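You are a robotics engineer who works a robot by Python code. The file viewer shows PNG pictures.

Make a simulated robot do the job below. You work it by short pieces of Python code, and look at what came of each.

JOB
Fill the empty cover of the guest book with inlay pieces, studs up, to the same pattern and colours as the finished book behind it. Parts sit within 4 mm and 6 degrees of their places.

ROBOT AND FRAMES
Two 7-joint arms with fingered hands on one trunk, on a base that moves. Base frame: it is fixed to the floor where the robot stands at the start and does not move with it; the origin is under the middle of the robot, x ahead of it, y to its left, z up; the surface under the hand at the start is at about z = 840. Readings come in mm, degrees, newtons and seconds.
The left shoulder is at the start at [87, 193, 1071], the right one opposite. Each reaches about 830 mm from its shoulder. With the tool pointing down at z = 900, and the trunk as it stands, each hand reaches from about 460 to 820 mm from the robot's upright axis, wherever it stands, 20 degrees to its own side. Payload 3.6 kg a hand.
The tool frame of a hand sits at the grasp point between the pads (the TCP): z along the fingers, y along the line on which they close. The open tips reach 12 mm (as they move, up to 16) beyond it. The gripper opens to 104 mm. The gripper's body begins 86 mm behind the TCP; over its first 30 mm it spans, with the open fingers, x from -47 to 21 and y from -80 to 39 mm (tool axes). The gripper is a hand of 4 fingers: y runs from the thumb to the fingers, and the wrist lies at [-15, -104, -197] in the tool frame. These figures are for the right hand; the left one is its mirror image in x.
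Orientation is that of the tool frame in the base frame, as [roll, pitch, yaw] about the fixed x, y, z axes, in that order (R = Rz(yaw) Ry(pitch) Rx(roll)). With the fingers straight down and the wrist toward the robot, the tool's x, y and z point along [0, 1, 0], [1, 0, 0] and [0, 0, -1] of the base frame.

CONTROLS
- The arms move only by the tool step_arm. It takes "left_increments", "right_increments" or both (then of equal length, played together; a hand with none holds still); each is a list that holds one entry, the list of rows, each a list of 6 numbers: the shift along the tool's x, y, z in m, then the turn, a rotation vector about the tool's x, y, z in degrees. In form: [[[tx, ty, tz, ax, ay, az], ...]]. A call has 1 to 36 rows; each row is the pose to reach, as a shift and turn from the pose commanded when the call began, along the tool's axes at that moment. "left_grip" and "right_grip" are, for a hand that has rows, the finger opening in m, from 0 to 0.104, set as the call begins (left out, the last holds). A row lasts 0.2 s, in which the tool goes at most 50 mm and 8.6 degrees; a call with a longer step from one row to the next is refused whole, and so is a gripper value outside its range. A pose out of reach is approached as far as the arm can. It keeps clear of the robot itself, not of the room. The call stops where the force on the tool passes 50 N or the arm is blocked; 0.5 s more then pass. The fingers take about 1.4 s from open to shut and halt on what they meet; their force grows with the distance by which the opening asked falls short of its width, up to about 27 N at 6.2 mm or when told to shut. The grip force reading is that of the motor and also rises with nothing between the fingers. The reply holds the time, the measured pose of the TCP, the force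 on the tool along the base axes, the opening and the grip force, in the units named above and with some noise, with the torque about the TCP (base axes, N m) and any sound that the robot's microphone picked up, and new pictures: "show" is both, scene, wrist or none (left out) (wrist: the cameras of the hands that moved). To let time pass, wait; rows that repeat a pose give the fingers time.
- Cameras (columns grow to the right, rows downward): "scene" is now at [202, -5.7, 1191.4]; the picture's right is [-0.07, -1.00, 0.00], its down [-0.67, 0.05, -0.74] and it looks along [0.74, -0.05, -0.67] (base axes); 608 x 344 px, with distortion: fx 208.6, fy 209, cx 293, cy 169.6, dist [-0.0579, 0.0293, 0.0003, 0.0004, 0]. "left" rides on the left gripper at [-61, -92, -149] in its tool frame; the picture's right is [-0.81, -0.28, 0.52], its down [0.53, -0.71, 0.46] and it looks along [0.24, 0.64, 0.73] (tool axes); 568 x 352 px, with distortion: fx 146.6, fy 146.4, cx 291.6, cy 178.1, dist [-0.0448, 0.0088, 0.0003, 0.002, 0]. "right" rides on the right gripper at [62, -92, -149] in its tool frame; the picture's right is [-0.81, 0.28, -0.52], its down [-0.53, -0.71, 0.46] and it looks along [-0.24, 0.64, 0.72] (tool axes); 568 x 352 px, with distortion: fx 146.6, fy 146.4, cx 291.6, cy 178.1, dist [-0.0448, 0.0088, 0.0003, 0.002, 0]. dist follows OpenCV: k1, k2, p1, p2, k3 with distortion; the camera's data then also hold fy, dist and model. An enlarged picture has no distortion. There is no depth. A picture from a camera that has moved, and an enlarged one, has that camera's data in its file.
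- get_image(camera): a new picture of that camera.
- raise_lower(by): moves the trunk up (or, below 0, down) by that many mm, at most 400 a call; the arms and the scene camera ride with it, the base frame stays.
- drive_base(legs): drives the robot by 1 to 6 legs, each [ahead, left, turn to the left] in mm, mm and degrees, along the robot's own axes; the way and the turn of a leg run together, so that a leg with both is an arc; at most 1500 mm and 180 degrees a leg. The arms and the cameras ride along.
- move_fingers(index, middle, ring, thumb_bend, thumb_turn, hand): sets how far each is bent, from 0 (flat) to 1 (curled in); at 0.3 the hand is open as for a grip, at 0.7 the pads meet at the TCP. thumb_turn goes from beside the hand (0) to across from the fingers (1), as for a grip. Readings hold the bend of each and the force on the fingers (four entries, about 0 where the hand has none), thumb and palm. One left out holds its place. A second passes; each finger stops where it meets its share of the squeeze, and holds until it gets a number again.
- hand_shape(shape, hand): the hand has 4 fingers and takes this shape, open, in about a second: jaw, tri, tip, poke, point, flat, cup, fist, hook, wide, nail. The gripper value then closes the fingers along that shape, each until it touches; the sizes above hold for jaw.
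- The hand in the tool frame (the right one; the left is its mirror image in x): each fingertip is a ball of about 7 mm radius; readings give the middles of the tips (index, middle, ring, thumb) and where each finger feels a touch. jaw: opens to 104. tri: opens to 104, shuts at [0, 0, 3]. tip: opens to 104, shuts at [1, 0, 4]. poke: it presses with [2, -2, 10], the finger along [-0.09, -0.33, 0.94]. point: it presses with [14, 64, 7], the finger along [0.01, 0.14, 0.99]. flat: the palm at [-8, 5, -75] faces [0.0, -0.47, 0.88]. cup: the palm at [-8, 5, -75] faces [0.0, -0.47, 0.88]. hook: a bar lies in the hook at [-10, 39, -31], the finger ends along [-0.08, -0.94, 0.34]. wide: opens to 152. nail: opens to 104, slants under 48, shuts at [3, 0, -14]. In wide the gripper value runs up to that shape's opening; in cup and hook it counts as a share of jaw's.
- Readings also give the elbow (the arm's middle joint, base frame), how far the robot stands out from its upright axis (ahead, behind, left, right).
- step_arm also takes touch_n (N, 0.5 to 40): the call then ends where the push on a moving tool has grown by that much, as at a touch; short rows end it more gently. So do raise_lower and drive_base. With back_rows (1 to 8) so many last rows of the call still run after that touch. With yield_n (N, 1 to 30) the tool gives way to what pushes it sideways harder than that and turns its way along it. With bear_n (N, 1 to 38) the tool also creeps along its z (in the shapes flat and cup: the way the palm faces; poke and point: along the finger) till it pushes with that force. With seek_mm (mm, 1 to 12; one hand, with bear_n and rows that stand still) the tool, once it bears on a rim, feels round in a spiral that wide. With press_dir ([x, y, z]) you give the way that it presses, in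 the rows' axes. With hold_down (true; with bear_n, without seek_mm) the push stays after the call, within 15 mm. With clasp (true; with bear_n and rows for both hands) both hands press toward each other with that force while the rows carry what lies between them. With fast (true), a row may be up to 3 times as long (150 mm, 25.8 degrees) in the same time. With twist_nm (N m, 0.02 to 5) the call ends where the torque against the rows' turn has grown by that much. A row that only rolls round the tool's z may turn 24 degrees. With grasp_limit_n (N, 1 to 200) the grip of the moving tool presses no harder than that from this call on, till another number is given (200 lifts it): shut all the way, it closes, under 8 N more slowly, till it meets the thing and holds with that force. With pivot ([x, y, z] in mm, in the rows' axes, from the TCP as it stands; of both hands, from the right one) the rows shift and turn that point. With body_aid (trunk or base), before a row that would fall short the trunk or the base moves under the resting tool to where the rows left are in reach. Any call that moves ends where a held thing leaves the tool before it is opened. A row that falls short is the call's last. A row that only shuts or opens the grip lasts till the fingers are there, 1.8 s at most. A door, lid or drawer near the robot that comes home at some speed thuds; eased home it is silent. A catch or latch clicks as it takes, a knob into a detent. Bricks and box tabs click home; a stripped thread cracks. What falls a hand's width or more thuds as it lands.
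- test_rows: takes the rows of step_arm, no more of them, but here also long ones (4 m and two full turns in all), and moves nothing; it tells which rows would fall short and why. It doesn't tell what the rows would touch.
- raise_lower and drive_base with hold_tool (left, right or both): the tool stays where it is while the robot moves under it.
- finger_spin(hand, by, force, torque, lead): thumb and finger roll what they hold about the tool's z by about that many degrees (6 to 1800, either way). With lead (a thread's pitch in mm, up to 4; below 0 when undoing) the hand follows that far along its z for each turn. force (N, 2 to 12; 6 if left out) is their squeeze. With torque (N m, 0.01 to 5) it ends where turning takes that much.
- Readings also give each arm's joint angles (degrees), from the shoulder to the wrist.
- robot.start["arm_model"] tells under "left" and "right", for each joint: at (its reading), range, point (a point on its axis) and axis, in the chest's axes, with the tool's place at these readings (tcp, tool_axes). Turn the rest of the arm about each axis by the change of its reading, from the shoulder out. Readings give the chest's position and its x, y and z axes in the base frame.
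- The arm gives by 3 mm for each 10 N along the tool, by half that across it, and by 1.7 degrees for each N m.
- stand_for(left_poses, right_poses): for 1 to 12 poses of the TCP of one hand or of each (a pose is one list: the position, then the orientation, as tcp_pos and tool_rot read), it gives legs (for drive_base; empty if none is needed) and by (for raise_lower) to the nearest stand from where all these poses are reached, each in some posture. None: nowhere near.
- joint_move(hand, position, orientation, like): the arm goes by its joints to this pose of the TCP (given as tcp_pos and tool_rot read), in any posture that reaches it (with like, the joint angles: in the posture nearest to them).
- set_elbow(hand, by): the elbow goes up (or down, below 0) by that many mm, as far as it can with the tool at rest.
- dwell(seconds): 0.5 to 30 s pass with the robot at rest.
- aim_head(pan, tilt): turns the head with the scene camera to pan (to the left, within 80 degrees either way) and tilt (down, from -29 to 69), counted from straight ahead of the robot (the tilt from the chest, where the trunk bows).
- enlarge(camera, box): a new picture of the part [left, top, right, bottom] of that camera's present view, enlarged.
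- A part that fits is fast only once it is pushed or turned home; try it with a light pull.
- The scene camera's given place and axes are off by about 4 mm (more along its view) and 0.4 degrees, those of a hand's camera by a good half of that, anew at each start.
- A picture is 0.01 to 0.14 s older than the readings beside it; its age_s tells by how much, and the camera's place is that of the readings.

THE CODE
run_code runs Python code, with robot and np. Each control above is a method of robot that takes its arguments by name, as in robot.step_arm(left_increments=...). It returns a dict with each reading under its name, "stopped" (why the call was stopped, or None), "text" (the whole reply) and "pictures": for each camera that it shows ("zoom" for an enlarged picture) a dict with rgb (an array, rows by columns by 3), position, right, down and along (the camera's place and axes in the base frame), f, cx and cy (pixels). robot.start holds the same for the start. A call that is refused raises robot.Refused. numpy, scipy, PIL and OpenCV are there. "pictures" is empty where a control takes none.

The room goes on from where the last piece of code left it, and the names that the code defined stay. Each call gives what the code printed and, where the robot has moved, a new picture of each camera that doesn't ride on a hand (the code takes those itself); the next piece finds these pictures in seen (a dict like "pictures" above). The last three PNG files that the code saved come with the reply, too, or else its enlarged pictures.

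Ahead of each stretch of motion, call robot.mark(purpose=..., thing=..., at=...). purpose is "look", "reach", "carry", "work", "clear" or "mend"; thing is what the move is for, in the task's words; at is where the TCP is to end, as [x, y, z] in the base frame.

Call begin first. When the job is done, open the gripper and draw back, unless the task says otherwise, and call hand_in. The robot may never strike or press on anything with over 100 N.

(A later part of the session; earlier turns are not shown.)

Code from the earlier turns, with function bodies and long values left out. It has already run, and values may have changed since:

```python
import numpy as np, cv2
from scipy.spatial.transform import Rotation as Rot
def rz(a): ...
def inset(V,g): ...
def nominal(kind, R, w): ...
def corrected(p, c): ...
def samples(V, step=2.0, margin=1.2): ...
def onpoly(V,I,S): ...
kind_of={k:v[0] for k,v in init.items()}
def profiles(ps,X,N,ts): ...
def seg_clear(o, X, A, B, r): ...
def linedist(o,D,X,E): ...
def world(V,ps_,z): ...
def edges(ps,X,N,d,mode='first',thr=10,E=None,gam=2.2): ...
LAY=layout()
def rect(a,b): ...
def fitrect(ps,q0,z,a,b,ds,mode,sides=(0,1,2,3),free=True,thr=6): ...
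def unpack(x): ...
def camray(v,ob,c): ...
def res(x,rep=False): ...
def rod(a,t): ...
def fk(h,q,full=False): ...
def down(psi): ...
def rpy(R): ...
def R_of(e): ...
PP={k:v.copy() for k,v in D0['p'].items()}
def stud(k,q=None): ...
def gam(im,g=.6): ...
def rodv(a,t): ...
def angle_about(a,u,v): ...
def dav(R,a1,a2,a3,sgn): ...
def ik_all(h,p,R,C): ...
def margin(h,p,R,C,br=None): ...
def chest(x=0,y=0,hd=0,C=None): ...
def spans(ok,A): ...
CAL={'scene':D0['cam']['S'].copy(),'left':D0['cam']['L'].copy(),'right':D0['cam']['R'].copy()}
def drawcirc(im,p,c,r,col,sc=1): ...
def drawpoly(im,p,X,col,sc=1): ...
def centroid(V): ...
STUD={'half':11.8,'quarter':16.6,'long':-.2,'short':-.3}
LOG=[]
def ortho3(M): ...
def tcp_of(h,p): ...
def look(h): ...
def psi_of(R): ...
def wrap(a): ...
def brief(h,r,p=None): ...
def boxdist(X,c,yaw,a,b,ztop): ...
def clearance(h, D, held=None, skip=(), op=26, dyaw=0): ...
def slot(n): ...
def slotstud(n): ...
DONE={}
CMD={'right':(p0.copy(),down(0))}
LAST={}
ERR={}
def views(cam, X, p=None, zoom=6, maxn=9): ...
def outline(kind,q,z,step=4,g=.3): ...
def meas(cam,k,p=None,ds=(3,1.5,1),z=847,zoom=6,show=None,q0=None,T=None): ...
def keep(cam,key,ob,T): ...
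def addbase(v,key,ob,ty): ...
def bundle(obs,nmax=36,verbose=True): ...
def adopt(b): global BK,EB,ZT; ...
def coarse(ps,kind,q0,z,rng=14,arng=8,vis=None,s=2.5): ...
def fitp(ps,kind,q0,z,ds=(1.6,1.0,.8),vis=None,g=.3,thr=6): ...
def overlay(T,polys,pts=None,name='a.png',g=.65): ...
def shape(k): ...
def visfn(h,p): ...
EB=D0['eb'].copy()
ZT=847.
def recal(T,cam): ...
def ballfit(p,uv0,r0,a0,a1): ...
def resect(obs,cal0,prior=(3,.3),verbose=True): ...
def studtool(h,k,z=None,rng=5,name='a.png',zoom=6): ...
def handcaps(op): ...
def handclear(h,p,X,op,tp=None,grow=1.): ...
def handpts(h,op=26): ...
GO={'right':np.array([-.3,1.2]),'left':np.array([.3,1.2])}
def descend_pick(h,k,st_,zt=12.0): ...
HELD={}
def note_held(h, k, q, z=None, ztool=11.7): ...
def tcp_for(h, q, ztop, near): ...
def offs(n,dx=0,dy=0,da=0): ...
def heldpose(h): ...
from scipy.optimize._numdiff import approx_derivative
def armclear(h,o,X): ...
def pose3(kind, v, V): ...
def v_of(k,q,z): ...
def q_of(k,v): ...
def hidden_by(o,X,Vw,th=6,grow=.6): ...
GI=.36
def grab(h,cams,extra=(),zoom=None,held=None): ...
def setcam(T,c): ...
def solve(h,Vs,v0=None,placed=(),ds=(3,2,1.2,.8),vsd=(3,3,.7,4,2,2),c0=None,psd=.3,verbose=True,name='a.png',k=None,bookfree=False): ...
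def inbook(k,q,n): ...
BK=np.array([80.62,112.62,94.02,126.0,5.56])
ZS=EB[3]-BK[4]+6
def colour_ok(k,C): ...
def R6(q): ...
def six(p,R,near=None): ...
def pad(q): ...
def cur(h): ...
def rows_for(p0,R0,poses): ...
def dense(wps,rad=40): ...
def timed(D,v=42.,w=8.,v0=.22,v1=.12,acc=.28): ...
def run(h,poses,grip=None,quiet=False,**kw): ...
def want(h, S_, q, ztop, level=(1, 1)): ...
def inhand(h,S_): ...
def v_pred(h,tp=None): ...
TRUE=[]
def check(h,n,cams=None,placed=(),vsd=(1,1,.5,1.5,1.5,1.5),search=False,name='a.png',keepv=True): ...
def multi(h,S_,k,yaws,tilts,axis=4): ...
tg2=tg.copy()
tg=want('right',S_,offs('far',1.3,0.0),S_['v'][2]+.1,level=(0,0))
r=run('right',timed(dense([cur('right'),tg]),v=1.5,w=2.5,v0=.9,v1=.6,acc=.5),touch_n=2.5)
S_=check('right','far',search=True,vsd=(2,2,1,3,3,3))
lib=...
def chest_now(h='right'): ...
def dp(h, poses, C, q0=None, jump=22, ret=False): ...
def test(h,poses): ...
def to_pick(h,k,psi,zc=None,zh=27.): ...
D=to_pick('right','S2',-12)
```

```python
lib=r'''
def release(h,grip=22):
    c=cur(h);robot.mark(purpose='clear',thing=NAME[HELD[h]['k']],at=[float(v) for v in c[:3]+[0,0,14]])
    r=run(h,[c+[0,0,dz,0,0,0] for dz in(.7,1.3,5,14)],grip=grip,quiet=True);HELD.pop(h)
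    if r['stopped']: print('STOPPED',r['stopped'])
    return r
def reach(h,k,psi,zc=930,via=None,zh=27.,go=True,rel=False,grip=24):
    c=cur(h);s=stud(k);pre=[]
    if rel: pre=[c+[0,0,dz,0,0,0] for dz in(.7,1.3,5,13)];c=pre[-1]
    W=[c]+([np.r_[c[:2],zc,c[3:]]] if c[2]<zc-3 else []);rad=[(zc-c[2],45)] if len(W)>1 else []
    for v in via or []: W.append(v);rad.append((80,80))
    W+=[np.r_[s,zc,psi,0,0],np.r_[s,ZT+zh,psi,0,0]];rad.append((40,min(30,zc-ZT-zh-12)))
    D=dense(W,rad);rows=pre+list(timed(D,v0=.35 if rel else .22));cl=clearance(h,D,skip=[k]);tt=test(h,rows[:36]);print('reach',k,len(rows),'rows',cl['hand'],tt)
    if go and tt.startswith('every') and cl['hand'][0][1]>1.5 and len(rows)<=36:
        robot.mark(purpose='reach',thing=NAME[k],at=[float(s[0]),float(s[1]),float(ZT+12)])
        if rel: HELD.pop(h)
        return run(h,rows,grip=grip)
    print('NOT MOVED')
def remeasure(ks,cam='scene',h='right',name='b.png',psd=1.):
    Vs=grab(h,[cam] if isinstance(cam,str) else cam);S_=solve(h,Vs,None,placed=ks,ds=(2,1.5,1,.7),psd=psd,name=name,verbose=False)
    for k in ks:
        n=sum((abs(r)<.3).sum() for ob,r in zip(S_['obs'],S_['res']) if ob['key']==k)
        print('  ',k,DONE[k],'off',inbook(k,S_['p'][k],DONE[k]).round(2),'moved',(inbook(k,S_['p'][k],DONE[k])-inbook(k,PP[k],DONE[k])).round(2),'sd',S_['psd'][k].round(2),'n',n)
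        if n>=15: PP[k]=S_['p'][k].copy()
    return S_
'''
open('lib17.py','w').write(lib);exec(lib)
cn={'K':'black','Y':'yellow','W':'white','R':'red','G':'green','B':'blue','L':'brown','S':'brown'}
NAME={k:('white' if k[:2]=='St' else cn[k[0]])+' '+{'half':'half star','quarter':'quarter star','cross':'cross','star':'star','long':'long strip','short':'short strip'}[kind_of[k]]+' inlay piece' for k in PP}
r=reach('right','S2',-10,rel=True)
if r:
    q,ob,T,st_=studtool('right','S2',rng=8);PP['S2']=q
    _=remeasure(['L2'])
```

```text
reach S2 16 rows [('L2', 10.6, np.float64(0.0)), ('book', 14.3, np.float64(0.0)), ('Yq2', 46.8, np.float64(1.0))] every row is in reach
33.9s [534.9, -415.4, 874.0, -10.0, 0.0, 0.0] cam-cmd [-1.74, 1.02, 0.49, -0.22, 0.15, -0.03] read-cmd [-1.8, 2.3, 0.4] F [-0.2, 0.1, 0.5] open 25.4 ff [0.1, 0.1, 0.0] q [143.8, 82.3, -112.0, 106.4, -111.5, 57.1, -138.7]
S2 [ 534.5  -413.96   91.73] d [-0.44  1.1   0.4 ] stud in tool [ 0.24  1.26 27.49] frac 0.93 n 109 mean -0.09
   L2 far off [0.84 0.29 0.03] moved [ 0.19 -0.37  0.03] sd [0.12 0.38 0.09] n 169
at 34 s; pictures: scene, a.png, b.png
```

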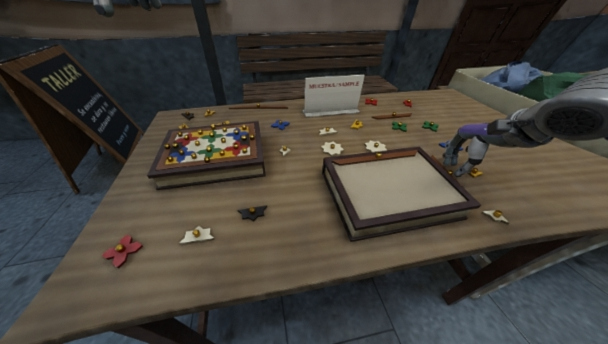

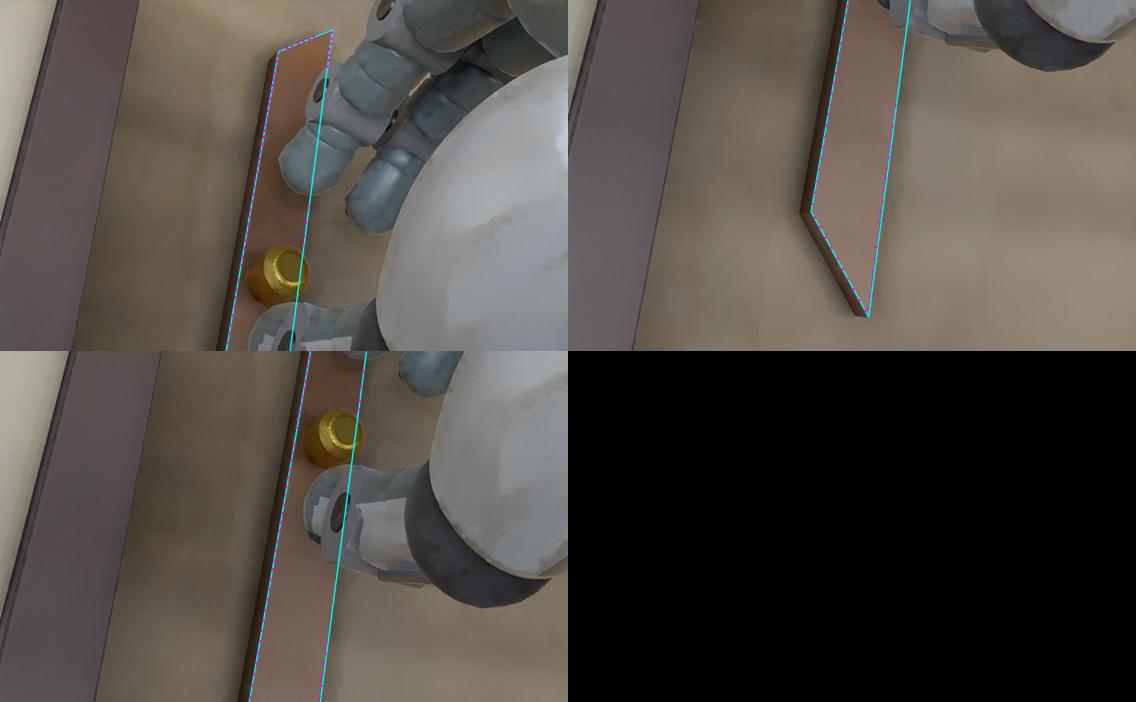

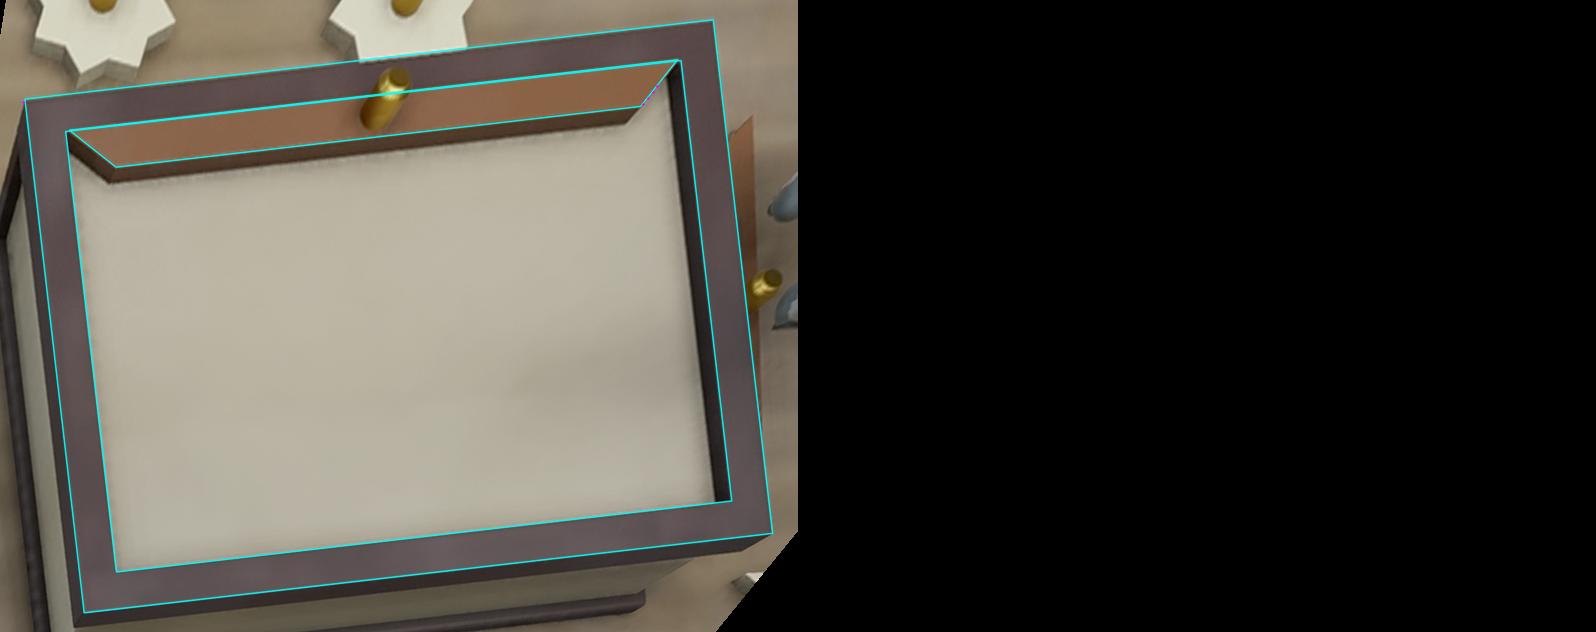

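```python
lib=r'''
def sdist(Pn,V):
    A=V;B=np.roll(V,-1,0);e=B-A;d=Pn[:,None]-A[None];t=np.clip((d*e).sum(-1)/(e*e).sum(-1),0,1);dist=np.linalg.norm(d-t[...,None]*e,axis=-1).min(1)
    y=Pn[:,1:2];c=((A[:,1]>y)!=(B[:,1]>y))&(Pn[:,:1]<A[:,0]+(y-A[:,1])*e[:,0]/np.where(abs(e[:,1])<1e-12,1e-12,e[:,1]))
    return np.where(c.sum(1)%2==1,-dist,dist)
def poly_of(kind,q): return world(inset(nominal(kind,32,16),.3),q,0)[:,:2]
def qoff(n,o):
    # pose whose stud is o[:2] off the slot's (book axes), turned by o[2]
    a=slot(n)[2]+o[2];s=slotstud(n)+rz(EB[2])[:2,:2]@np.asarray(o[:2],float);return np.r_[s-rz(a)[:2,:2]@[STUD.get(LAY[n][0],0),0],a]
def gaps(kind,q,skip=()):
    V=poly_of(kind,q);u=(V-EB[:2])@rz(EB[2])[:2,:2];g={'wall':min((BK[0]-abs(u[:,0])).min(),(BK[1]-abs(u[:,1])).min())}
    for k in DONE:
        if k in skip: continue
        W=poly_of(kind_of[k],PP[k])
        if np.linalg.norm(W.mean(0)-V.mean(0))>(70 if min(len(W),len(V))>4 else 170): continue
        d=min(sdist(V,W).min(),sdist(W,V).min())
        if d<8: g[k]=d
    return g
def entry(n,lim=2.5,skip=(),want_=1.8,pref=(0,0)):
    from scipy.optimize import minimize
    kind=LAY[n][0];f=lambda o:-min(min(gaps(kind,qoff(n,o),skip).values()),want_)+.02*np.hypot(o[0]-pref[0],o[1]-pref[1])+(.3 if kind in('long','short') else .1)*abs(o[2])+max(0,np.hypot(*o[:2])-lim)
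    best=min((minimize(f,np.r_[s,0.],method='Nelder-Mead',options=dict(xatol=.02,fatol=.005,initial_simplex=np.r_[s,0.]+np.vstack([np.zeros(3),np.diag([.7,.7,.3])]))) for s in[(0,0),(1,1),(-1,1),(1,-1),(-1,-1)]),key=lambda r:r.fun)
    print('entry',n,best.x.round(2),{k:round(float(v),2) for k,v in gaps(kind,qoff(n,best.x),skip).items()});return best.x
def pick(h,k,st_,force=3.5,zt=12.4,z=None):
    r=descend_pick(h,k,st_,zt)
    q,ob,T,st_=studtool(h,k,z=z,rng=0,name=None);PP[k]=q
    if abs(st_[0]-GO[h][0])>2.5 or ob['frac']<.5 or (r['stopped'] and st_[2]>14): print('NOT CLOSED');return None
    r=run(h,[cur(h)],grip=0,grasp_limit_n=force);print(r[h+'_fingertips'],r[h+'_gripper_force'])
    q,ob,T,st_=studtool(h,k,z=z,rng=2);PP[k]=q;note_held(h,k,q,z=z,ztool=float(np.clip((st_[2]+12.2)/2,11.6,13.2)));return r
def descend_pick(h,k,st_,zt=12.0):
    tp,Rt=tcp_of(h,LAST[h][1]);c=cur(h);dv=Rt@(st_-np.r_[GO[h],zt]);tgt=c+np.r_[dv,0,0,0]
    D=dense([c,np.r_[tgt[:2],c[2]-5,c[3:]],tgt],[(4,4)]);rows=timed(D,v=5,v0=.8,v1=.3,acc=.5)
    return run(h,rows,touch_n=3)
def carry(h,n,o,near,zc=935,hov=10,go=True,via=None):
    k=HELD[h]['k'];c=cur(h);tg=pad(tcp_for(h,qoff(n,o),ZS+hov,near));W=[c,np.r_[c[:2],zc,c[3:]]];rad=[(min(30,zc-c[2]-15),35)]
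    for v in via or []: W.append(v);rad.append((80,80))
    D=dense(W+[np.r_[tg[:2],zc,tg[3:]],tg],rad+[(30,8)]);rows=timed(D,v=38);cl=clearance(h,D,held=k,op=4,dyaw=HELD[h]['dyaw']);tt=test(h,rows[:36])
    print('carry',k,n,tg.round(1),len(rows),'rows',cl,tt)
    if go and tt.startswith('every') and cl['hand'][0][1]>1.5 and cl['piece'][0][1]>2 and len(rows)<=36:
        robot.mark(purpose='carry',thing=NAME[k],at=[float(v) for v in tg[:3]-[0,0,hov]]);return run(h,rows)
    print('NOT MOVED')
'''
open('lib18.py','w').write(lib);exec(lib)
GO={'right':np.array([.5,1.3]),'left':np.array([-.5,1.3])}
o_=entry('right')
r=pick('right','S2',st_)
if r: carry('right','right',o_,-5,zc=938,hov=12,go=False)
```

```text
entry right [-0.09  0.34 -0.  ] {'wall': 1.25, 'L2': 1.25}
35.1s [534.9, -415.6, 858.9, -10.0, 0.0, 0.0] cam-cmd [0.2, -0.7, 1.68, -0.19, 0.19, 0.07] read-cmd [0.2, -1.4, 0.8] F [-1.2, 1.0, 0.5] open 25.4 ff [0.0, 0.0, 0.0] q [141.9, 82.4, -112.7, 106.0, -112.8, 54.8, -138.0]
S2 [ 533.5  -414.     91.75] d [-1.   -0.04  0.01] stud in tool [ 1.62 -1.87 13.59] frac 0.82 n 86 mean -0.07
36.4s [534.9, -415.6, 858.9, -10.0, 0.0, -0.0] cam-cmd [0.3, -0.72, 1.44, -0.19, 0.19, 0.03] read-cmd [0.4, -1.5, 0.5] F [-0.5, -0.2, 0.0] open 3.9 ff [0.3, 0.9, 0.8] q [141.8, 82.4, -112.7, 106.0, -112.9, 54.7, -138.0] | right_mean force: [0.2, -0.13, 0.1] | right_touch: [[4.8, 4.3, 3.8], [-5.0, 2.1, 5.0], None, [-0.6, -6.8, 4.3]]
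[[9.7, 8.9, 3.7], [-9.0, 5.4, 4.5], [-25.1, -6.8, -55.0], [-0.5, -13.7, 3.5]] 3.1
S2 [ 534.   -414.61   91.77] d [ 0.5  -0.61  0.02] stud in tool [ 1.11 -1.38 13.35] frac 0.85 n 92 mean -0.05
held S2 [ 1.33 -1.7  12.78] 101.96
carry S2 right [ 502.7 -344.2  915.7   -5.4    0.     0. ] 8 rows {'hand': [('book', 13.8, np.float64(1.0)), ('Yq2', 42.5, np.float64(0.0)), ('Wq2', 79.1, np.float64(0.0))], 'piece': [('book', 7.2, np.float64(1.0)), ('Wq2', 37.5, np.float64(0.0)), ('Yq2', 55.5, np.float64(0.0))]} every row is in reach
NOT MOVED
at 36 s; pictures: scene, a.png
```

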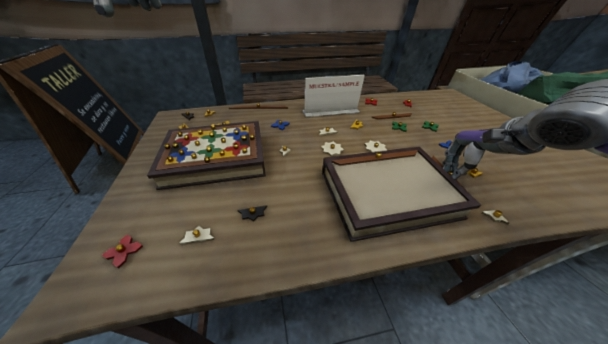

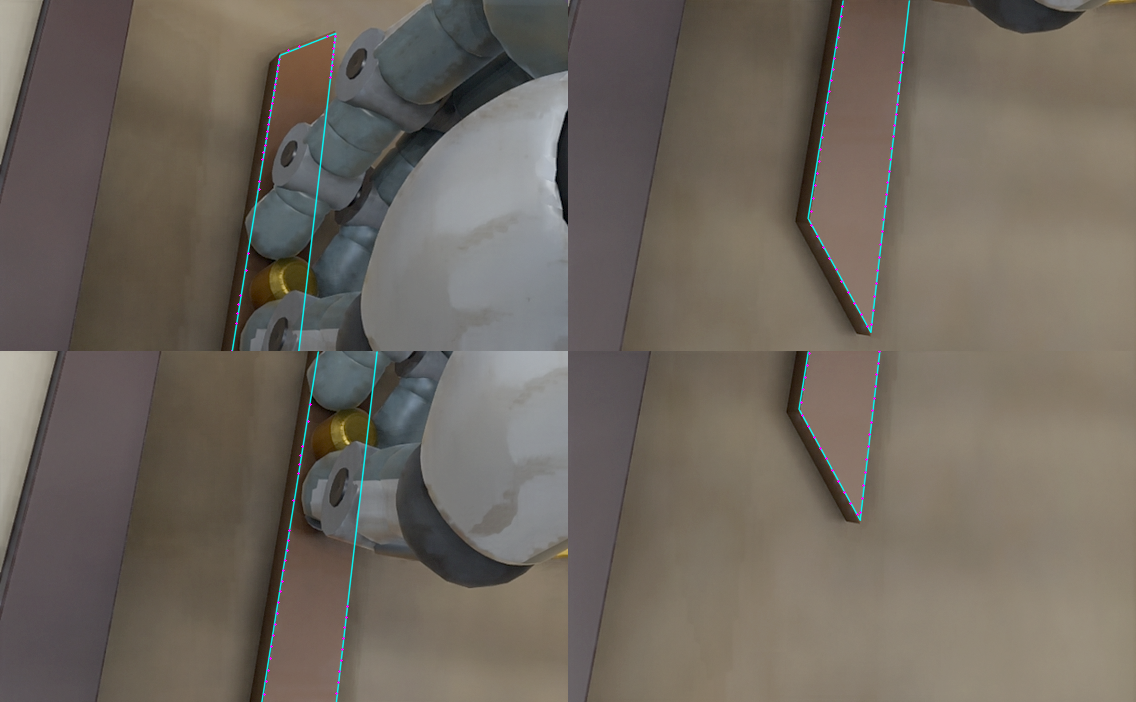

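```python
r=run('right',[cur('right')],grip=0,grasp_limit_n=4.5);print(r['right_fingertips'],r['right_gripper_force'])
q,ob,T,st_=studtool('right','S2',rng=2,name=None);PP['S2']=q;note_held('right','S2',q,ztool=12.8)
```

```text
37.0s [534.9, -415.6, 858.9, -10.0, 0.0, -0.0] cam-cmd [0.28, -0.58, 1.21, -0.19, 0.2, 0.05] read-cmd [0.4, -1.3, 0.3] F [0.5, 0.0, 0.3] open 4.0 ff [2.5, 1.2, 2.8] q [141.8, 82.4, -112.7, 106.0, -112.9, 54.7, -137.9] | right_mean force: [0.43, -0.35, 0.21] | right_touch: [[5.9, 3.0, 3.8], [-4.7, 3.2, 2.2], None, [-0.1, -6.0, 3.5]]
[[9.6, 8.3, 3.2], [-8.7, 6.5, 3.0], [-25.8, -6.2, -60.2], [-1.3, -12.5, 3.5]] 2.8
S2 [ 535.67 -413.13   95.35] d [1.67 1.49 3.58] stud in tool [ 2.73  0.08 13.12] frac 0.59 n 69 mean -0.03
held S2 [ 2.85 -0.1  12.8 ] 105.54
at 37 s; pictures: scene, 352_zoom.png, 353_zoom.png, 354_zoom.png
```

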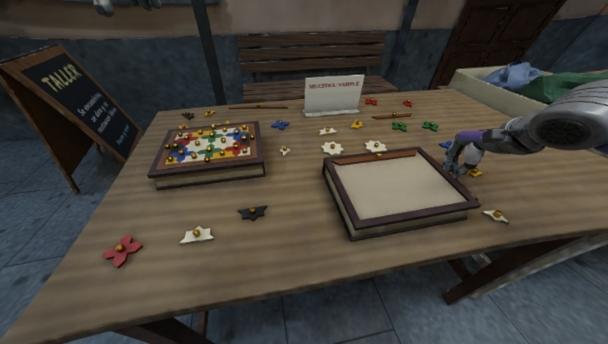

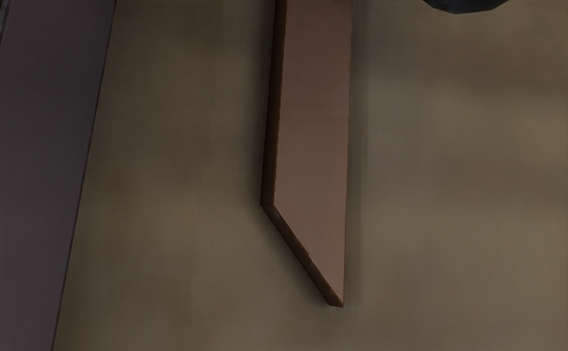

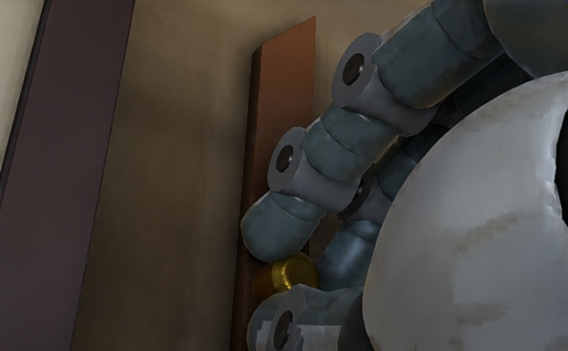

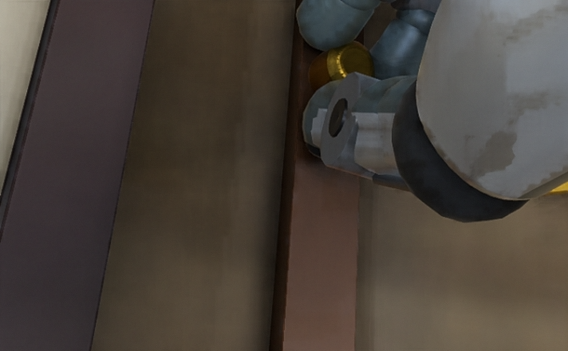

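```python
Vs=grab('right',['right'],held=(PP['S2'],ZT))
for t_ in(0,):
    v=v_of('S2',PP['S2'],ZT+.3);s_=solve('right',Vs,v,ds=(2.5,1.8,1.2,.8),vsd=(2,2,1,3,3,5),name=None)
T=setcam(Vs['right'][-3:],s_['c']['right']);overlay(T,[pose3('short',s_['v'],shape('S2'))[0]]);print(s_['v'].round(2),ZT)
```

```text
right dc [ 0.68  2.36 -1.71 -0.1  -0.07 -0.03] in 46/187 -0.24 out 93/220 -0.04 S2 33/90 +0.01
  true tcp [ 532.02 -416.98  860.37] psi -10.18 minus cmd [-2.86 -1.41  1.51] -0.18
  held S2 [ 5.3488e+02 -4.1444e+02  8.4726e+02  9.4760e+01 -3.5000e-01  1.7500e+00] sd [0.41 0.47 0.95 0.4  1.55 0.81] in tool [ 2.96  2.41 13.11] 104.94
[ 5.3488e+02 -4.1444e+02  8.4726e+02  9.4760e+01 -3.5000e-01  1.7500e+00] 846.9542059200825
at 37 s; pictures: a.png
```

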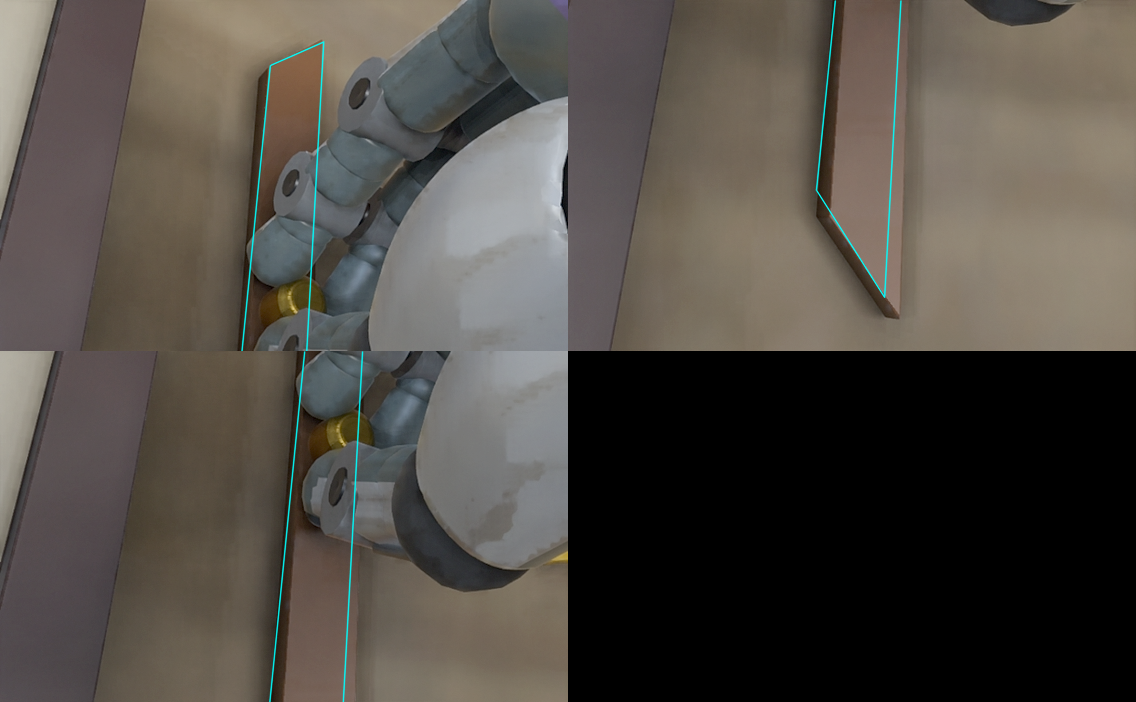

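```python
lib=r'''
def fit6(T,k,v0,vis,ds=(2.5,1.6,1,.8),vsd=(2,2,.8,4,3,3),vp=None):
    kind=kind_of[k];V=inset(nominal(kind,32,16),GI);I,S=samples(V,1.2 if len(V)>4 else 2,1.2);v=np.array(v0,float);vp=v.copy() if vp is None else vp;o=np.asarray(T[0]['position']);sd=np.array(vsd,float)
    for d in ds:
        Vw,Rp=pose3(kind,v,V);X,E=onpoly(Vw,I,S);N=np.cross(E,Rp[:,2]);ok=vis(X)&seg_clear(o,X,v[:3]+Rp[:,2],v[:3]+8*Rp[:,2],7.2)
        ws=6*((o-X)*N).sum(1)/((o-X)@Rp[:,2]);ok&=~((ws>.12)&(ws<.9));nv=ok.sum()
        t_,Sg=edges(T,X,N,d,E=E,thr=6);ok&=np.isfinite(t_)
        ok&=colour_ok(k,profiles(T,X+N*(np.nan_to_num(t_)[:,None]-.9),N,np.array([-.2,0,.2]))[0].mean(1))
        if ok.sum()<8: return v,0,0,None
        Y=(X+N*t_[:,None])[ok];D=(Y-o)/np.linalg.norm(Y-o,axis=1,keepdims=True);f=lambda v:linedist(o,D,*onpoly(pose3(kind,v,V)[0],I[ok],S[ok]));sc=max(.13,d/6)
        for j in range(10):
            r=f(v);J=approx_derivative(f,v,method='2-point',abs_step=1e-4,f0=r);w=1/(1+(r/sc)**2)/.35**2;dx=-np.linalg.solve(J.T@(J*w[:,None])+np.diag(1/sd**2),J.T@(w*r)+(v-vp)/sd**2);v=v+dx
            if abs(dx).max()<.01: break
    g=abs(f(v))<.25
    return v,g.sum(),nv,Y[g]
def held6(h,v0=None,name='a.png',wide=True,T=None):
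    # the held piece in the wrist picture alone; updates its pose in the hand
    k=HELD[h]['k'];p=LAST[h][1];v0=v_pred(h) if v0 is None else v0;pc=corrected(p,CAL[h]);vis=visfn(h,pc);X=outline(kind_of[k],q_of(k,v0),v0[2])
    T=T or views(h,X[vis(X)],p,6,3);strip=len(shape(k))==4
    best=fit6(T,k,v0,vis)
    if wide and best[1]<.8*best[2]+1:
        q=coarse(T,kind_of[k],q_of(k,v0),v0[2],3.5,9 if strip else 16,vis);v1=v0.copy();v1[:4]=v_of(k,q,v0[2])[:4];Rt=tcp_of(h,p)[1]
        for a,b in[(0,0),(2,0),(-2,0),(0,2),(0,-2),(4,0),(-4,0),(0,4),(0,-4)]:
            v=v1.copy();v[4:]+=(Rt@[a,b,0])[:2]*(1 if strip else 2);r=fit6(T,k,v,vis,vp=v1)
            if r[1]>best[1]: best=r
            if best[1]>.85*best[2] and best[1]>20: break
    v=best[0];tp=tcp_of(h,p);inhand(h,dict(tcp=tp,v=v));n=HELD[h]['R'][:,2]
    print('  in hand',k,HELD[h]['s'].round(2),'dyaw %.2f'%HELD[h]['dyaw'],'normal in tool',np.degrees(n[:2]).round(1),'fit %d/%d'%best[1:3])
    if name: overlay(T,[pose3(kind_of[k],v,shape(k))[0]],best[3],name)
    return v,best[1]/max(1,best[2])
'''
open('lib19.py','w').write(lib);exec(lib)
v,fr=held6('right');print(v.round(2))
```

```text
in hand S2 [ 0.71 -0.46 13.03] dyaw 107.88 normal in tool [ 0.6 -1.5] fit 102/113
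[ 5.3482e+02 -4.1532e+02  8.4704e+02  9.7700e+01 -6.4000e-01 -1.3400e+00]
at 37 s; pictures: a.png
```

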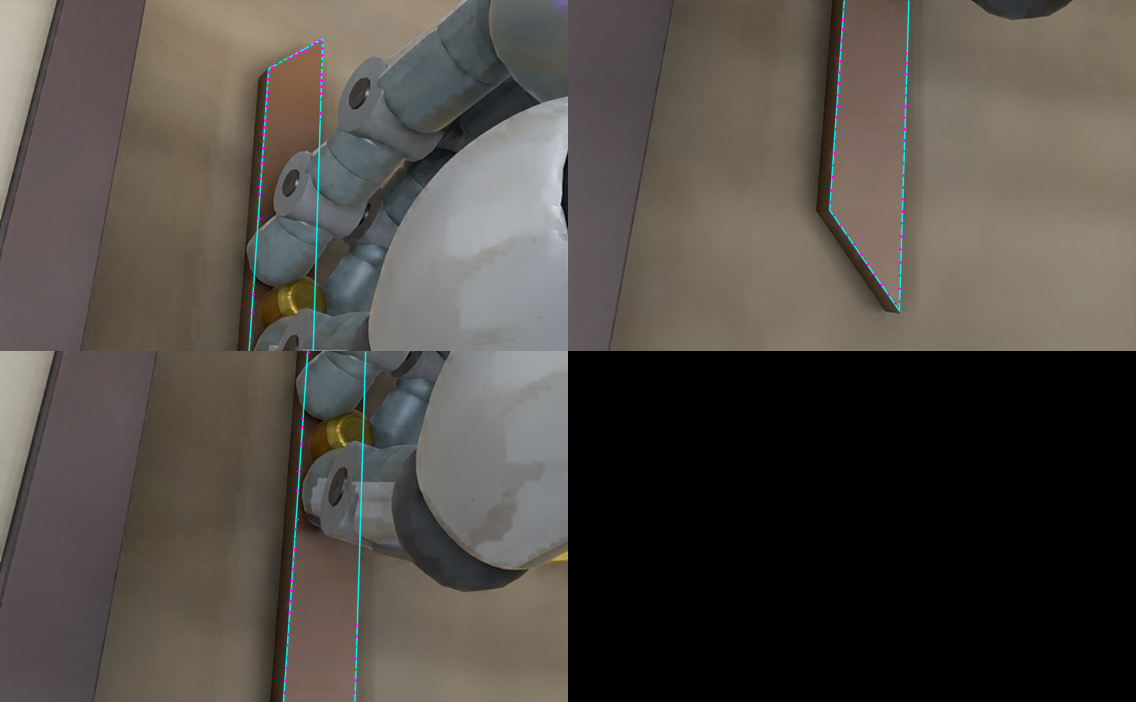

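```python
r=carry('right','right',o_,-10,zc=936,hov=11)
if r:
    print(r['right_fingertips']);v,fr=held6('right',name=None);S_=check('right','right',placed=['L2'])
```

```text
carry S2 right [ 501.4 -343.5  914.9  -11.3    0.     0. ] 8 rows {'hand': [('book', 15.2, np.float64(1.0)), ('Yq2', 42.5, np.float64(0.0)), ('Wq2', 79.1, np.float64(0.0))], 'piece': [('book', 8.6, np.float64(1.0)), ('Wq2', 37.6, np.float64(0.0)), ('Yq2', 55.4, np.float64(0.0))]} every row is in reach
39.0s [501.4, -343.5, 914.9, -11.3, 0.0, 0.0] cam-cmd [3.33, -0.03, 1.9, 0.27, 0.08, 0.06] read-cmd [3.1, 0.9, -1.3] F [0.1, 0.6, 0.2] open 3.3 ff [3.7, 1.2, 3.2] q [144.3, 81.4, -104.3, 120.8, -113.8, 70.4, -125.4] | right_touch: [[5.0, 3.4, 3.0], [-4.1, 2.6, 4.0], None, [0.5, -5.3, 3.3]]
[[9.6, 8.3, 3.2], [-8.3, 5.8, 4.4], [-25.0, -6.0, -61.6], [0.6, -12.6, 3.2]]
  in hand S2 [ 0.99 -0.8  13.15] dyaw 104.97 normal in tool [-1.2 -1.9] fit 105/110
  right dc [-0.15  2.43  0.54 -0.05  0.09  0.08] in 69/91 -0.19 out 146/193 -0.05 L2 162/172 -0.00 S2 79/88 -0.04
  scene dc [ 0.04  0.23  0.74  0.    0.04 -0.02] in 135/149 -0.03 out 191/192 -0.03 L2 172/173 +0.02 S2 101/108 +0.03
  true tcp [ 503.   -344.77  915.3 ] psi -11.16 minus cmd [ 1.55 -1.28  0.39] 0.14
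  held S2 [ 5.0279e+02 -3.4324e+02  9.0287e+02  9.3290e+01  5.4000e-01 -1.0800e+00] sd [0.27 0.19 0.24 0.14 0.5  0.17] in tool [ 1.45 -0.48 12.43] 104.44
  => off [ 1.5  -0.38 -3.3 ] height 11.99 tilt [ 0.54 -1.08]
at 39 s; pictures: scene, a.png
```

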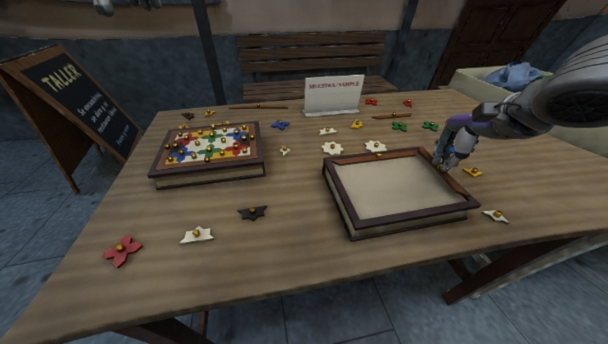

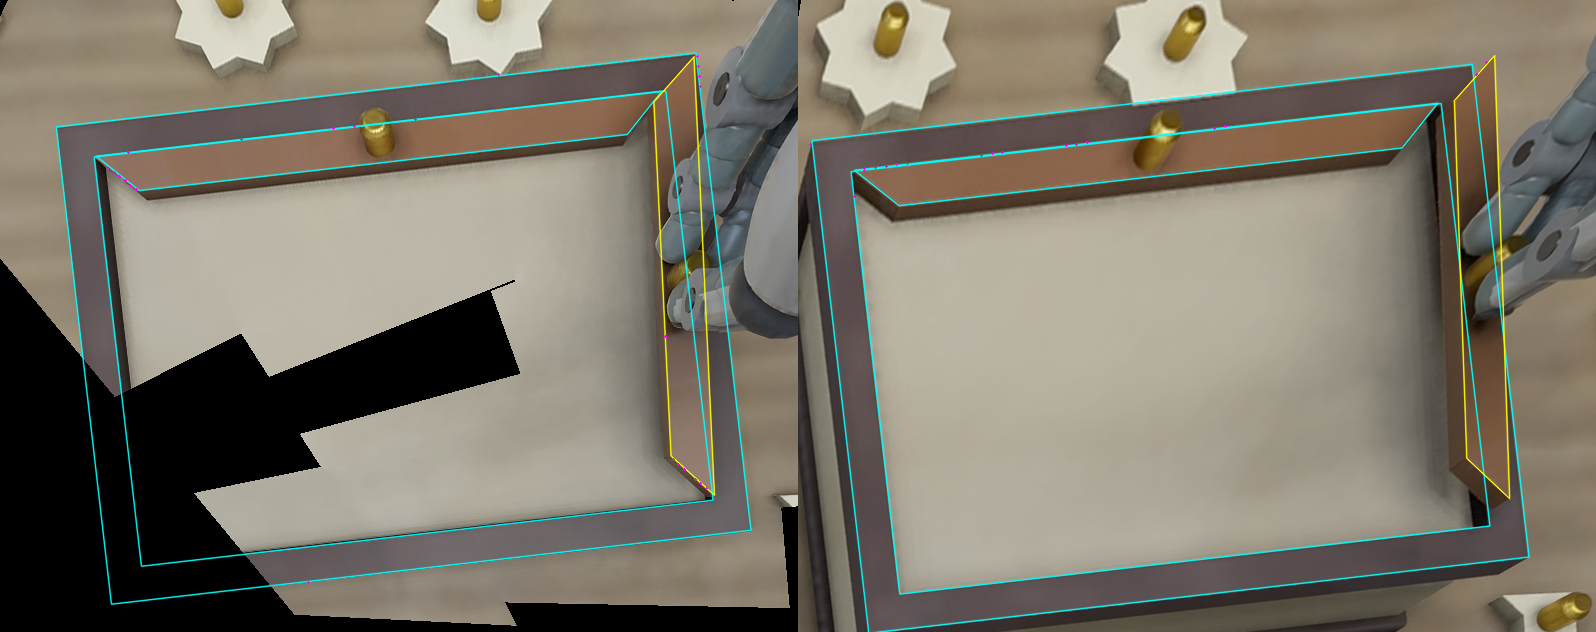

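```python
def step(h,n,o,ht,level=None,v=3,touch=None,placed=None,name=None,cams=None,chk=True,first=None,**kw):
    global S_
    k=HELD[h]['k'];strip=len(shape(k))==4;level=level if level is not None else ((1,0) if strip else (1,1))
    tg=want(h,S_,qoff(n,o),ZS+ht,level=level);c=cur(h);W=[c,tg]
    if first is not None: m=tg.copy();m[2]+=first-ht;W=[c,m,tg]
    print('step',(tg-c).round(2).tolist())
    r=run(h,timed(dense(W,1.),v=v,w=2.5,v0=.8,v1=.4,acc=.5),**({'touch_n':touch} if touch else {}),**kw)
    if chk: return measure(h,n,placed,name,cams)
def near_done(n):
    q=slot(n);return [k for k in DONE if min(sdist(poly_of(LAY[n][0],q),poly_of(kind_of[k],PP[k])).min(),sdist(poly_of(kind_of[k],PP[k]),poly_of(LAY[n][0],q)).min())<5]
def measure(h,n,placed=None,name=None,cams=None):
    global S_
    k=HELD[h]['k'];held6(h,name=None);S_=check(h,n,placed=near_done(n) if placed is None else placed,name=name,cams=cams)
    print('  gaps',{a:round(float(b),2) for a,b in gaps(kind_of[k],q_of(k,S_['v'])).items()},'neighbours moved',{p:(inbook(p,q,DONE[p])-inbook(p,PP[p],DONE[p])).round(1).tolist() for p,q in S_['p'].items()})
    return S_
_=step('right','right',o_,7.5,name='a.png')
```

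```text
step [-1.33, 0.58, -4.49, 3.29, -0.13, 1.1]
40.1s [500.1, -342.9, 910.4, -8.0, -0.1, 1.1] cam-cmd [-0.05, 1.02, 0.04, -0.08, 0.13, -0.16] read-cmd [1.3, 1.7, -1.1] F [-0.3, 0.6, -0.2] open 3.3 ff [3.7, 1.2, 3.2] q [143.7, 82.1, -104.3, 120.7, -112.4, 68.9, -129.0] | right_touch: [[5.1, 3.3, 4.1], [-3.1, 2.8, 3.4], None, [1.0, -6.1, 4.0]]
  in hand S2 [ 1.28 -0.87 12.56] dyaw 104.69 normal in tool [-1.6 -1.4] fit 101/110
  right dc [ 0.21  1.72  0.63 -0.01  0.09  0.14] in 73/91 -0.18 out 142/189 -0.04 L2 164/172 -0.02 S2 84/87 -0.05
  scene dc [ 0.13  0.17  0.56 -0.    0.03 -0.01] in 130/148 -0.04 out 204/205 -0.03 L2 172/173 +0.00 S2 96/99 +0.04
  true tcp [ 499.11 -343.18  909.42] psi -8.24 minus cmd [-1.02 -0.27 -0.99] -0.23
  held S2 [ 4.9832e+02 -3.4152e+02  8.9738e+02  9.6160e+01  9.1000e-01 -1.8000e-01] sd [0.21 0.16 0.2  0.13 0.48 0.17] in tool [ 1.55 -0.83 12.06] 104.4
  => off [-2.75  1.84 -0.42] height 6.50 tilt [ 0.91 -0.18]
  gaps {'wall': -1.45, 'L2': 2.39} neighbours moved {'L2': [-0.0, 0.1, -0.0]}
at 40 s; pictures: scene, a.png
```

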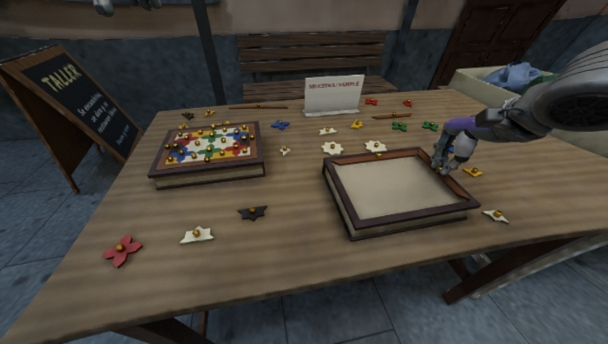

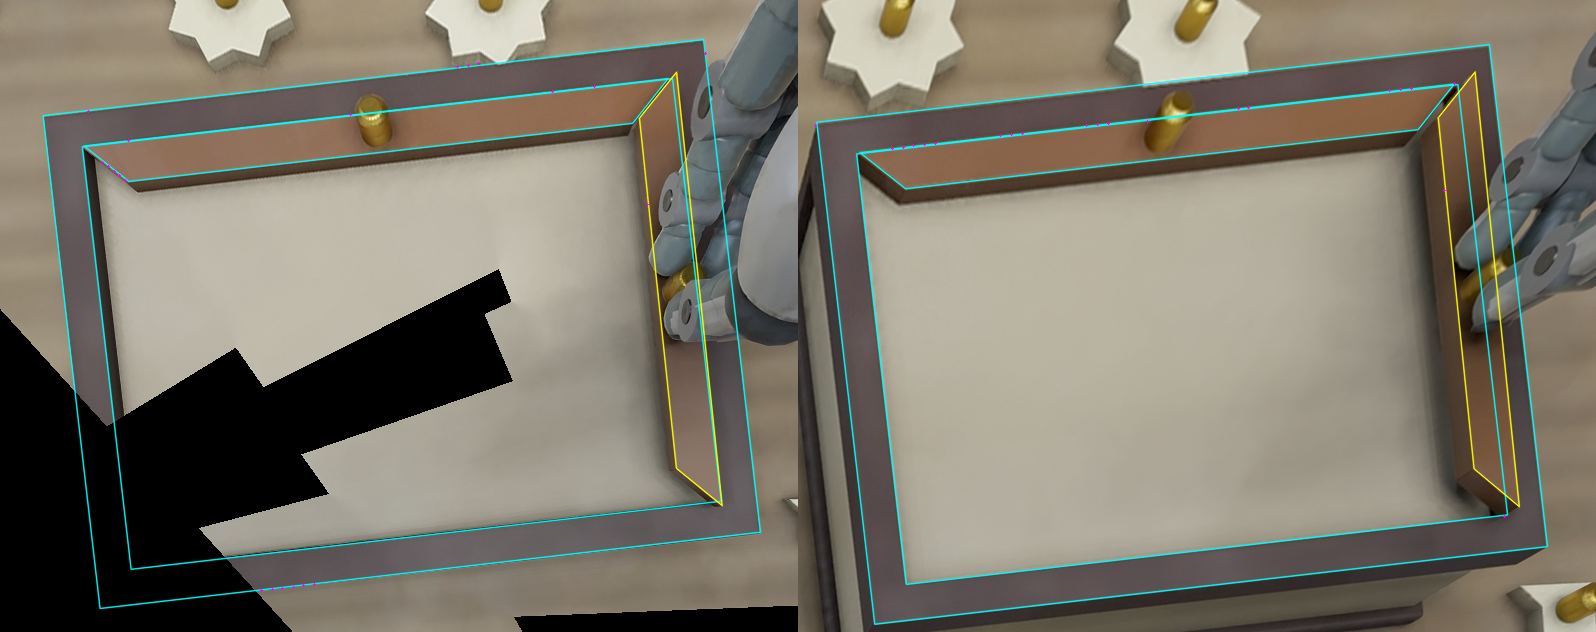

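```python
def jac(h,q,C):
    p,R,AX,PT=fk(h,q,True);return np.vstack([(C[1]@np.cross(AX,p-PT).T)*np.pi/180,C[1]@AX.T])
def perr(t,R,c): return np.r_[t-c[:3],Rot.from_matrix(R@R6(c).T).as_rotvec(degrees=True)]
TR_={i:(t,c) for h,i,t,c in TRUE}
np.set_printoptions(suppress=True,linewidth=200)
prev=None
for i,L in enumerate(LOG):
    if len(L)<4: continue
    h,r_,(o,M),c=L;c=pad(c);q=np.array(r_[h+'_joint angles']);C=(np.array(r_['chest position']),ortho3(np.array(r_['chest axes']).T))
    t_,R_=tcp_of(h,dict(position=o,right=M[:,0],down=M[:,1],along=M[:,2]));f_,Rf=fk(h,q)
    e1=perr(t_,R_,c);e2=perr(np.array(r_[h+'_tcp_pos']),R_of(r_[h+'_tool_rot']),c);e3=perr(C[0]+C[1]@f_,C[1]@Rf,c)
    print(i,'dq',(q-prev).round(1) if prev is not None else '','cam',e1.round(1),'read',e2[:3].round(1),'fk',e3.round(1),'vis',perr(TR_[i][0][:3],R6(TR_[i][0]),c).round(2) if i in TR_ else '',r_['chest position'])
    prev=q
```

```text
1 dq  cam [ 0.3  0.6  0.8 -0.2 -0.3 -0.1] read [ 0.3  1.3 -1.5] fk [ 0.9  1.  -0.9 -0.  -0.2 -0.2] vis  [69.6, 1.1, 1082.7]
2 dq [  0.7 -10.5  -2.4 -11.   -3.1  -0.7  -0.6] cam [ 0.1  1.5 -0.  -0.1 -0.1 -0.2] read [ 0.9  1.4 -0.8] fk [ 0.9  1.6 -1.5 -0.  -0.2 -0.2] vis  [69.6, 1.1, 1082.7]
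3 dq [-1.3 -2.4 -1.5 -2.5 -2.4 -1.5  0.1] cam [ 0.3  1.6 -0.1  0.1 -0.2  0.2] read [ 0.8  1.5 -0.6] fk [ 1.6  2.4 -1.2  0.  -0.2  0.1] vis  [69.6, 1.0, 1082.7]
4 dq [-0.1  1.2  0.2  0.9  0.4 -0.2 -0.3] cam [-1.6  1.2 -0.2 -0.1 -0.2  0.2] read [-2.   0.1 -0.4] fk [-1.1  3.1 -1.2  0.  -0.1  0.2] vis  [69.6, 1.1, 1082.7]
5 dq [0.  0.  0.  0.  0.  0.1 0. ] cam [-1.6  1.2 -0.2 -0.1 -0.2  0.2] read [-2.   0.1 -0.5] fk [-1.1  2.8 -1.4 -0.  -0.1  0.1] vis  [69.6, 1.1, 1082.7]
6 dq [ 5.6  0.8  4.1 -1.6  5.6  6.5  2.6] cam [0.2 2.4 0.3 0.2 0.1 0.2] read [ 1.   2.6 -0.6] fk [ 0.7  3.6 -0.3  0.2  0.1  0.1] vis  [69.7, 1.2, 1082.7]
7 dq [-4.6  3.1 -1.8  0.6 -1.  -9.  -9.3] cam [ 0.3  1.7  0.4 -0.1 -0.1 -0.1] read [0.6 1.1 0.3] fk [ 0.6  2.3 -0.8 -0.  -0.  -0.2] vis  [69.7, 1.1, 1082.7]
8 dq [-1.7  0.4 -0.9  0.2 -1.9 -1.3  0.4] cam [ 0.4 -0.3 -0.6  0.1 -0.1 -0.2] read [ 0.8 -0.4  0.6] fk [ 0.5  0.5 -0.9  0.   0.  -0.3] vis  [69.6, 1.1, 1082.7]
9 dq [ 0.   0.   0.   0.   0.   0.  -0.1] cam [ 0.3 -0.4 -0.5  0.1 -0.  -0.2] read [ 0.6 -0.5  0.7] fk [ 0.5  0.4 -0.9 -0.   0.  -0.2] vis  [69.6, 1.1, 1082.7]
10 dq [ 32.6   2.8 -30.4 -13.4  20.5  30.2  75.6] cam [-2.7  0.1 -0.2 -0.   0.1  0.1] read [-0.5  0.7 -2.4] fk [-1.8  0.3 -1.4  0.1  0.1  0.1] vis [-3.67 -0.82 -1.1   0.02  0.08  0.1 ] [69.2, -0.3, 1082.4]
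11 dq [ 3.9 -2.9 -6.3 -2.   2.9 -2.7  2.3] cam [-1.5 -0.2  0.6  0.1  0.1 -0.1] read [ 0.6  0.8 -1. ] fk [ 0.3  1.4  0.2  0.1  0.  -0.2] vis [-2.85  0.04 -0.12  0.07 -0.03 -0.15] [70.7, 0.2, 1080.3]
12 dq [-0.4  0.4 -0.2  0.4 -0.6 -0.6 -0.3] cam [-0.8  1.1  0.2  0.1  0.   0.2] read [ 0.3  0.6 -0.6] fk [ 0.   0.8 -1.7  0.2  0.1  0.1] vis [-2.69 -0.54 -1.03  0.07  0.04  0.1 ] [70.6, 0.2, 1080.5]
13 dq [ 0.8 -2.7 -2.7 -3.6  4.   0.4  5. ] cam [ 0.7 -0.8  0.9  0.2  0.1  0.1] read [ 0.7  0.5 -1.5] fk [ 1.3 -1.3  0.5  0.2  0.   0. ] vis [-0.78 -0.61  0.16  0.18 -0.    0.03] [69.4, -1.0, 1085.5]
14 dq [-0.4  0.9  0.1  1.  -0.5 -1.2 -0.2] cam [ 1.3 -0.4 -0.   0.1 -0.2 -0.1] read [ 1.8  0.2 -1.5] fk [ 0.7 -1.   1.   0.2 -0.2 -0.1] vis [-1.22 -1.13 -0.16  0.16 -0.09 -0.04] [69.2, -1.2, 1085.5]
15 dq [ 0.  -0.3  0.  -0.2 -0.5 -0.4 -1.1] cam [ 0.5  0.7  1.3 -0.  -0.1 -0. ] read [0.8 0.9 0.3] fk [ 0.3  0.1  1.3  0.  -0.2 -0.1] vis [-1.76 -0.4   0.09 -0.05 -0.12 -0.17] [69.3, -1.1, 1085.5]
16 dq [ -0.6  47.2   1.3   9.3  -9.5 -45.8 -91.1] cam [-1.7  1.   0.5  0.1 -0.  -0.2] read [-1.8  2.3  0.4] fk [-0.1  1.1  1.7  0.1  0.  -0.2] vis  [69.3, -1.1, 1085.9]
17 dq [-1.9  0.1 -0.7 -0.4 -1.3 -2.3  0.7] cam [ 0.2 -0.7  1.7  0.2  0.1 -0.2] read [ 0.2 -1.4  0.8] fk [-0.6 -1.3  1.3  0.2  0.1 -0.2] vis  [69.3, -1.0, 1085.9]
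18 dq [-0.1  0.   0.   0.  -0.1 -0.1  0. ] cam [ 0.3 -0.7  1.4  0.2  0.  -0.2] read [ 0.4 -1.5  0.5] fk [-0.6 -1.4  0.8  0.1  0.1 -0.2] vis  [69.3, -1.0, 1085.9]
19 dq [0.  0.  0.  0.  0.  0.  0.1] cam [ 0.3 -0.6  1.2  0.2  0.  -0.2] read [ 0.4 -1.3  0.3] fk [-0.5 -1.3  0.8  0.2  0.1 -0.3] vis  [69.3, -1.0, 1085.9]
20 dq [ 2.5 -1.   8.4 14.8 -0.9 15.7 12.5] cam [ 3.3 -0.   1.9  0.1  0.1  0.3] read [ 3.1  0.9 -1.3] fk [ 2.8 -0.5  0.9  0.1  0.2  0.2] vis [ 1.55 -1.28  0.39  0.05  0.04  0.14] [69.4, -1.0, 1085.9]
21 dq [-0.6  0.7  0.  -0.1  1.4 -1.5 -3.6] cam [-0.1  1.   0.   0.1 -0.2 -0.1] read [ 1.3  1.7 -1.1] fk [ 0.5  0.1  0.1  0.2 -0.1 -0.2] vis [-1.02 -0.27 -0.99  0.14 -0.23 -0.23] [69.3, -1.0, 1085.9]
at 40 s; pictures: none, as the robot has not moved
```

```python
def logdata(hand='right'):
    out=[];prev=None
    for i,L in enumerate(LOG):
        if len(L)<4 or L[0]!=hand: continue
        h,r_,(o,M),c=L;c=pad(c);q=np.array(r_[h+'_joint angles']);C=(np.array(r_['chest position']),ortho3(np.array(r_['chest axes']).T))
        t_,R_=tcp_of(h,dict(position=o,right=M[:,0],down=M[:,1],along=M[:,2]));f_,Rf=fk(h,q)
        e=(perr(t_,R_,c)+perr(np.array(r_[h+'_tcp_pos']),R_of(r_[h+'_tool_rot']),c)+perr(C[0]+C[1]@f_,C[1]@Rf,c))/3
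        out.append(dict(i=i,q=q,dq=None if prev is None else q-prev,e=e,J=jac(h,q,C),c=c,stop=r_['stopped']));prev=q
    return out
Ld=logdata();w6=np.array([1,1,1,5,5,5.])
sel=[d for d in Ld if d['dq'] is not None and .3<np.abs(d['dq']).max()<10]
A=np.vstack([np.c_[d['J']*np.tanh(d['dq']/.3),np.eye(6)]*w6[:,None] for d in sel]);y=np.concatenate([d['e']*w6 for d in sel])
x=np.linalg.lstsq(A,y,rcond=None)[0];r=y-A@x;print(len(sel),x.round(3),'before',(y.reshape(-1,6)).std(0).round(2),'after',r.reshape(-1,6).std(0).round(2))
cov=np.linalg.inv(A.T@A)*r.var();print(np.sqrt(np.diag(cov)).round(3))
```

```text
12 [-0.009  0.002  0.014  0.052  0.067 -0.069  0.003  0.354  0.931 -0.06   0.14  -0.047  0.   ] before [0.71 1.09 0.59 0.44 0.58 0.69] after [0.59 1.02 0.59 0.48 0.57 0.66]
[0.029 0.03  0.034 0.039 0.038 0.045 0.048 0.201 0.235 0.215 0.044 0.041 0.043]
at 40 s; pictures: none, as the robot has not moved
```

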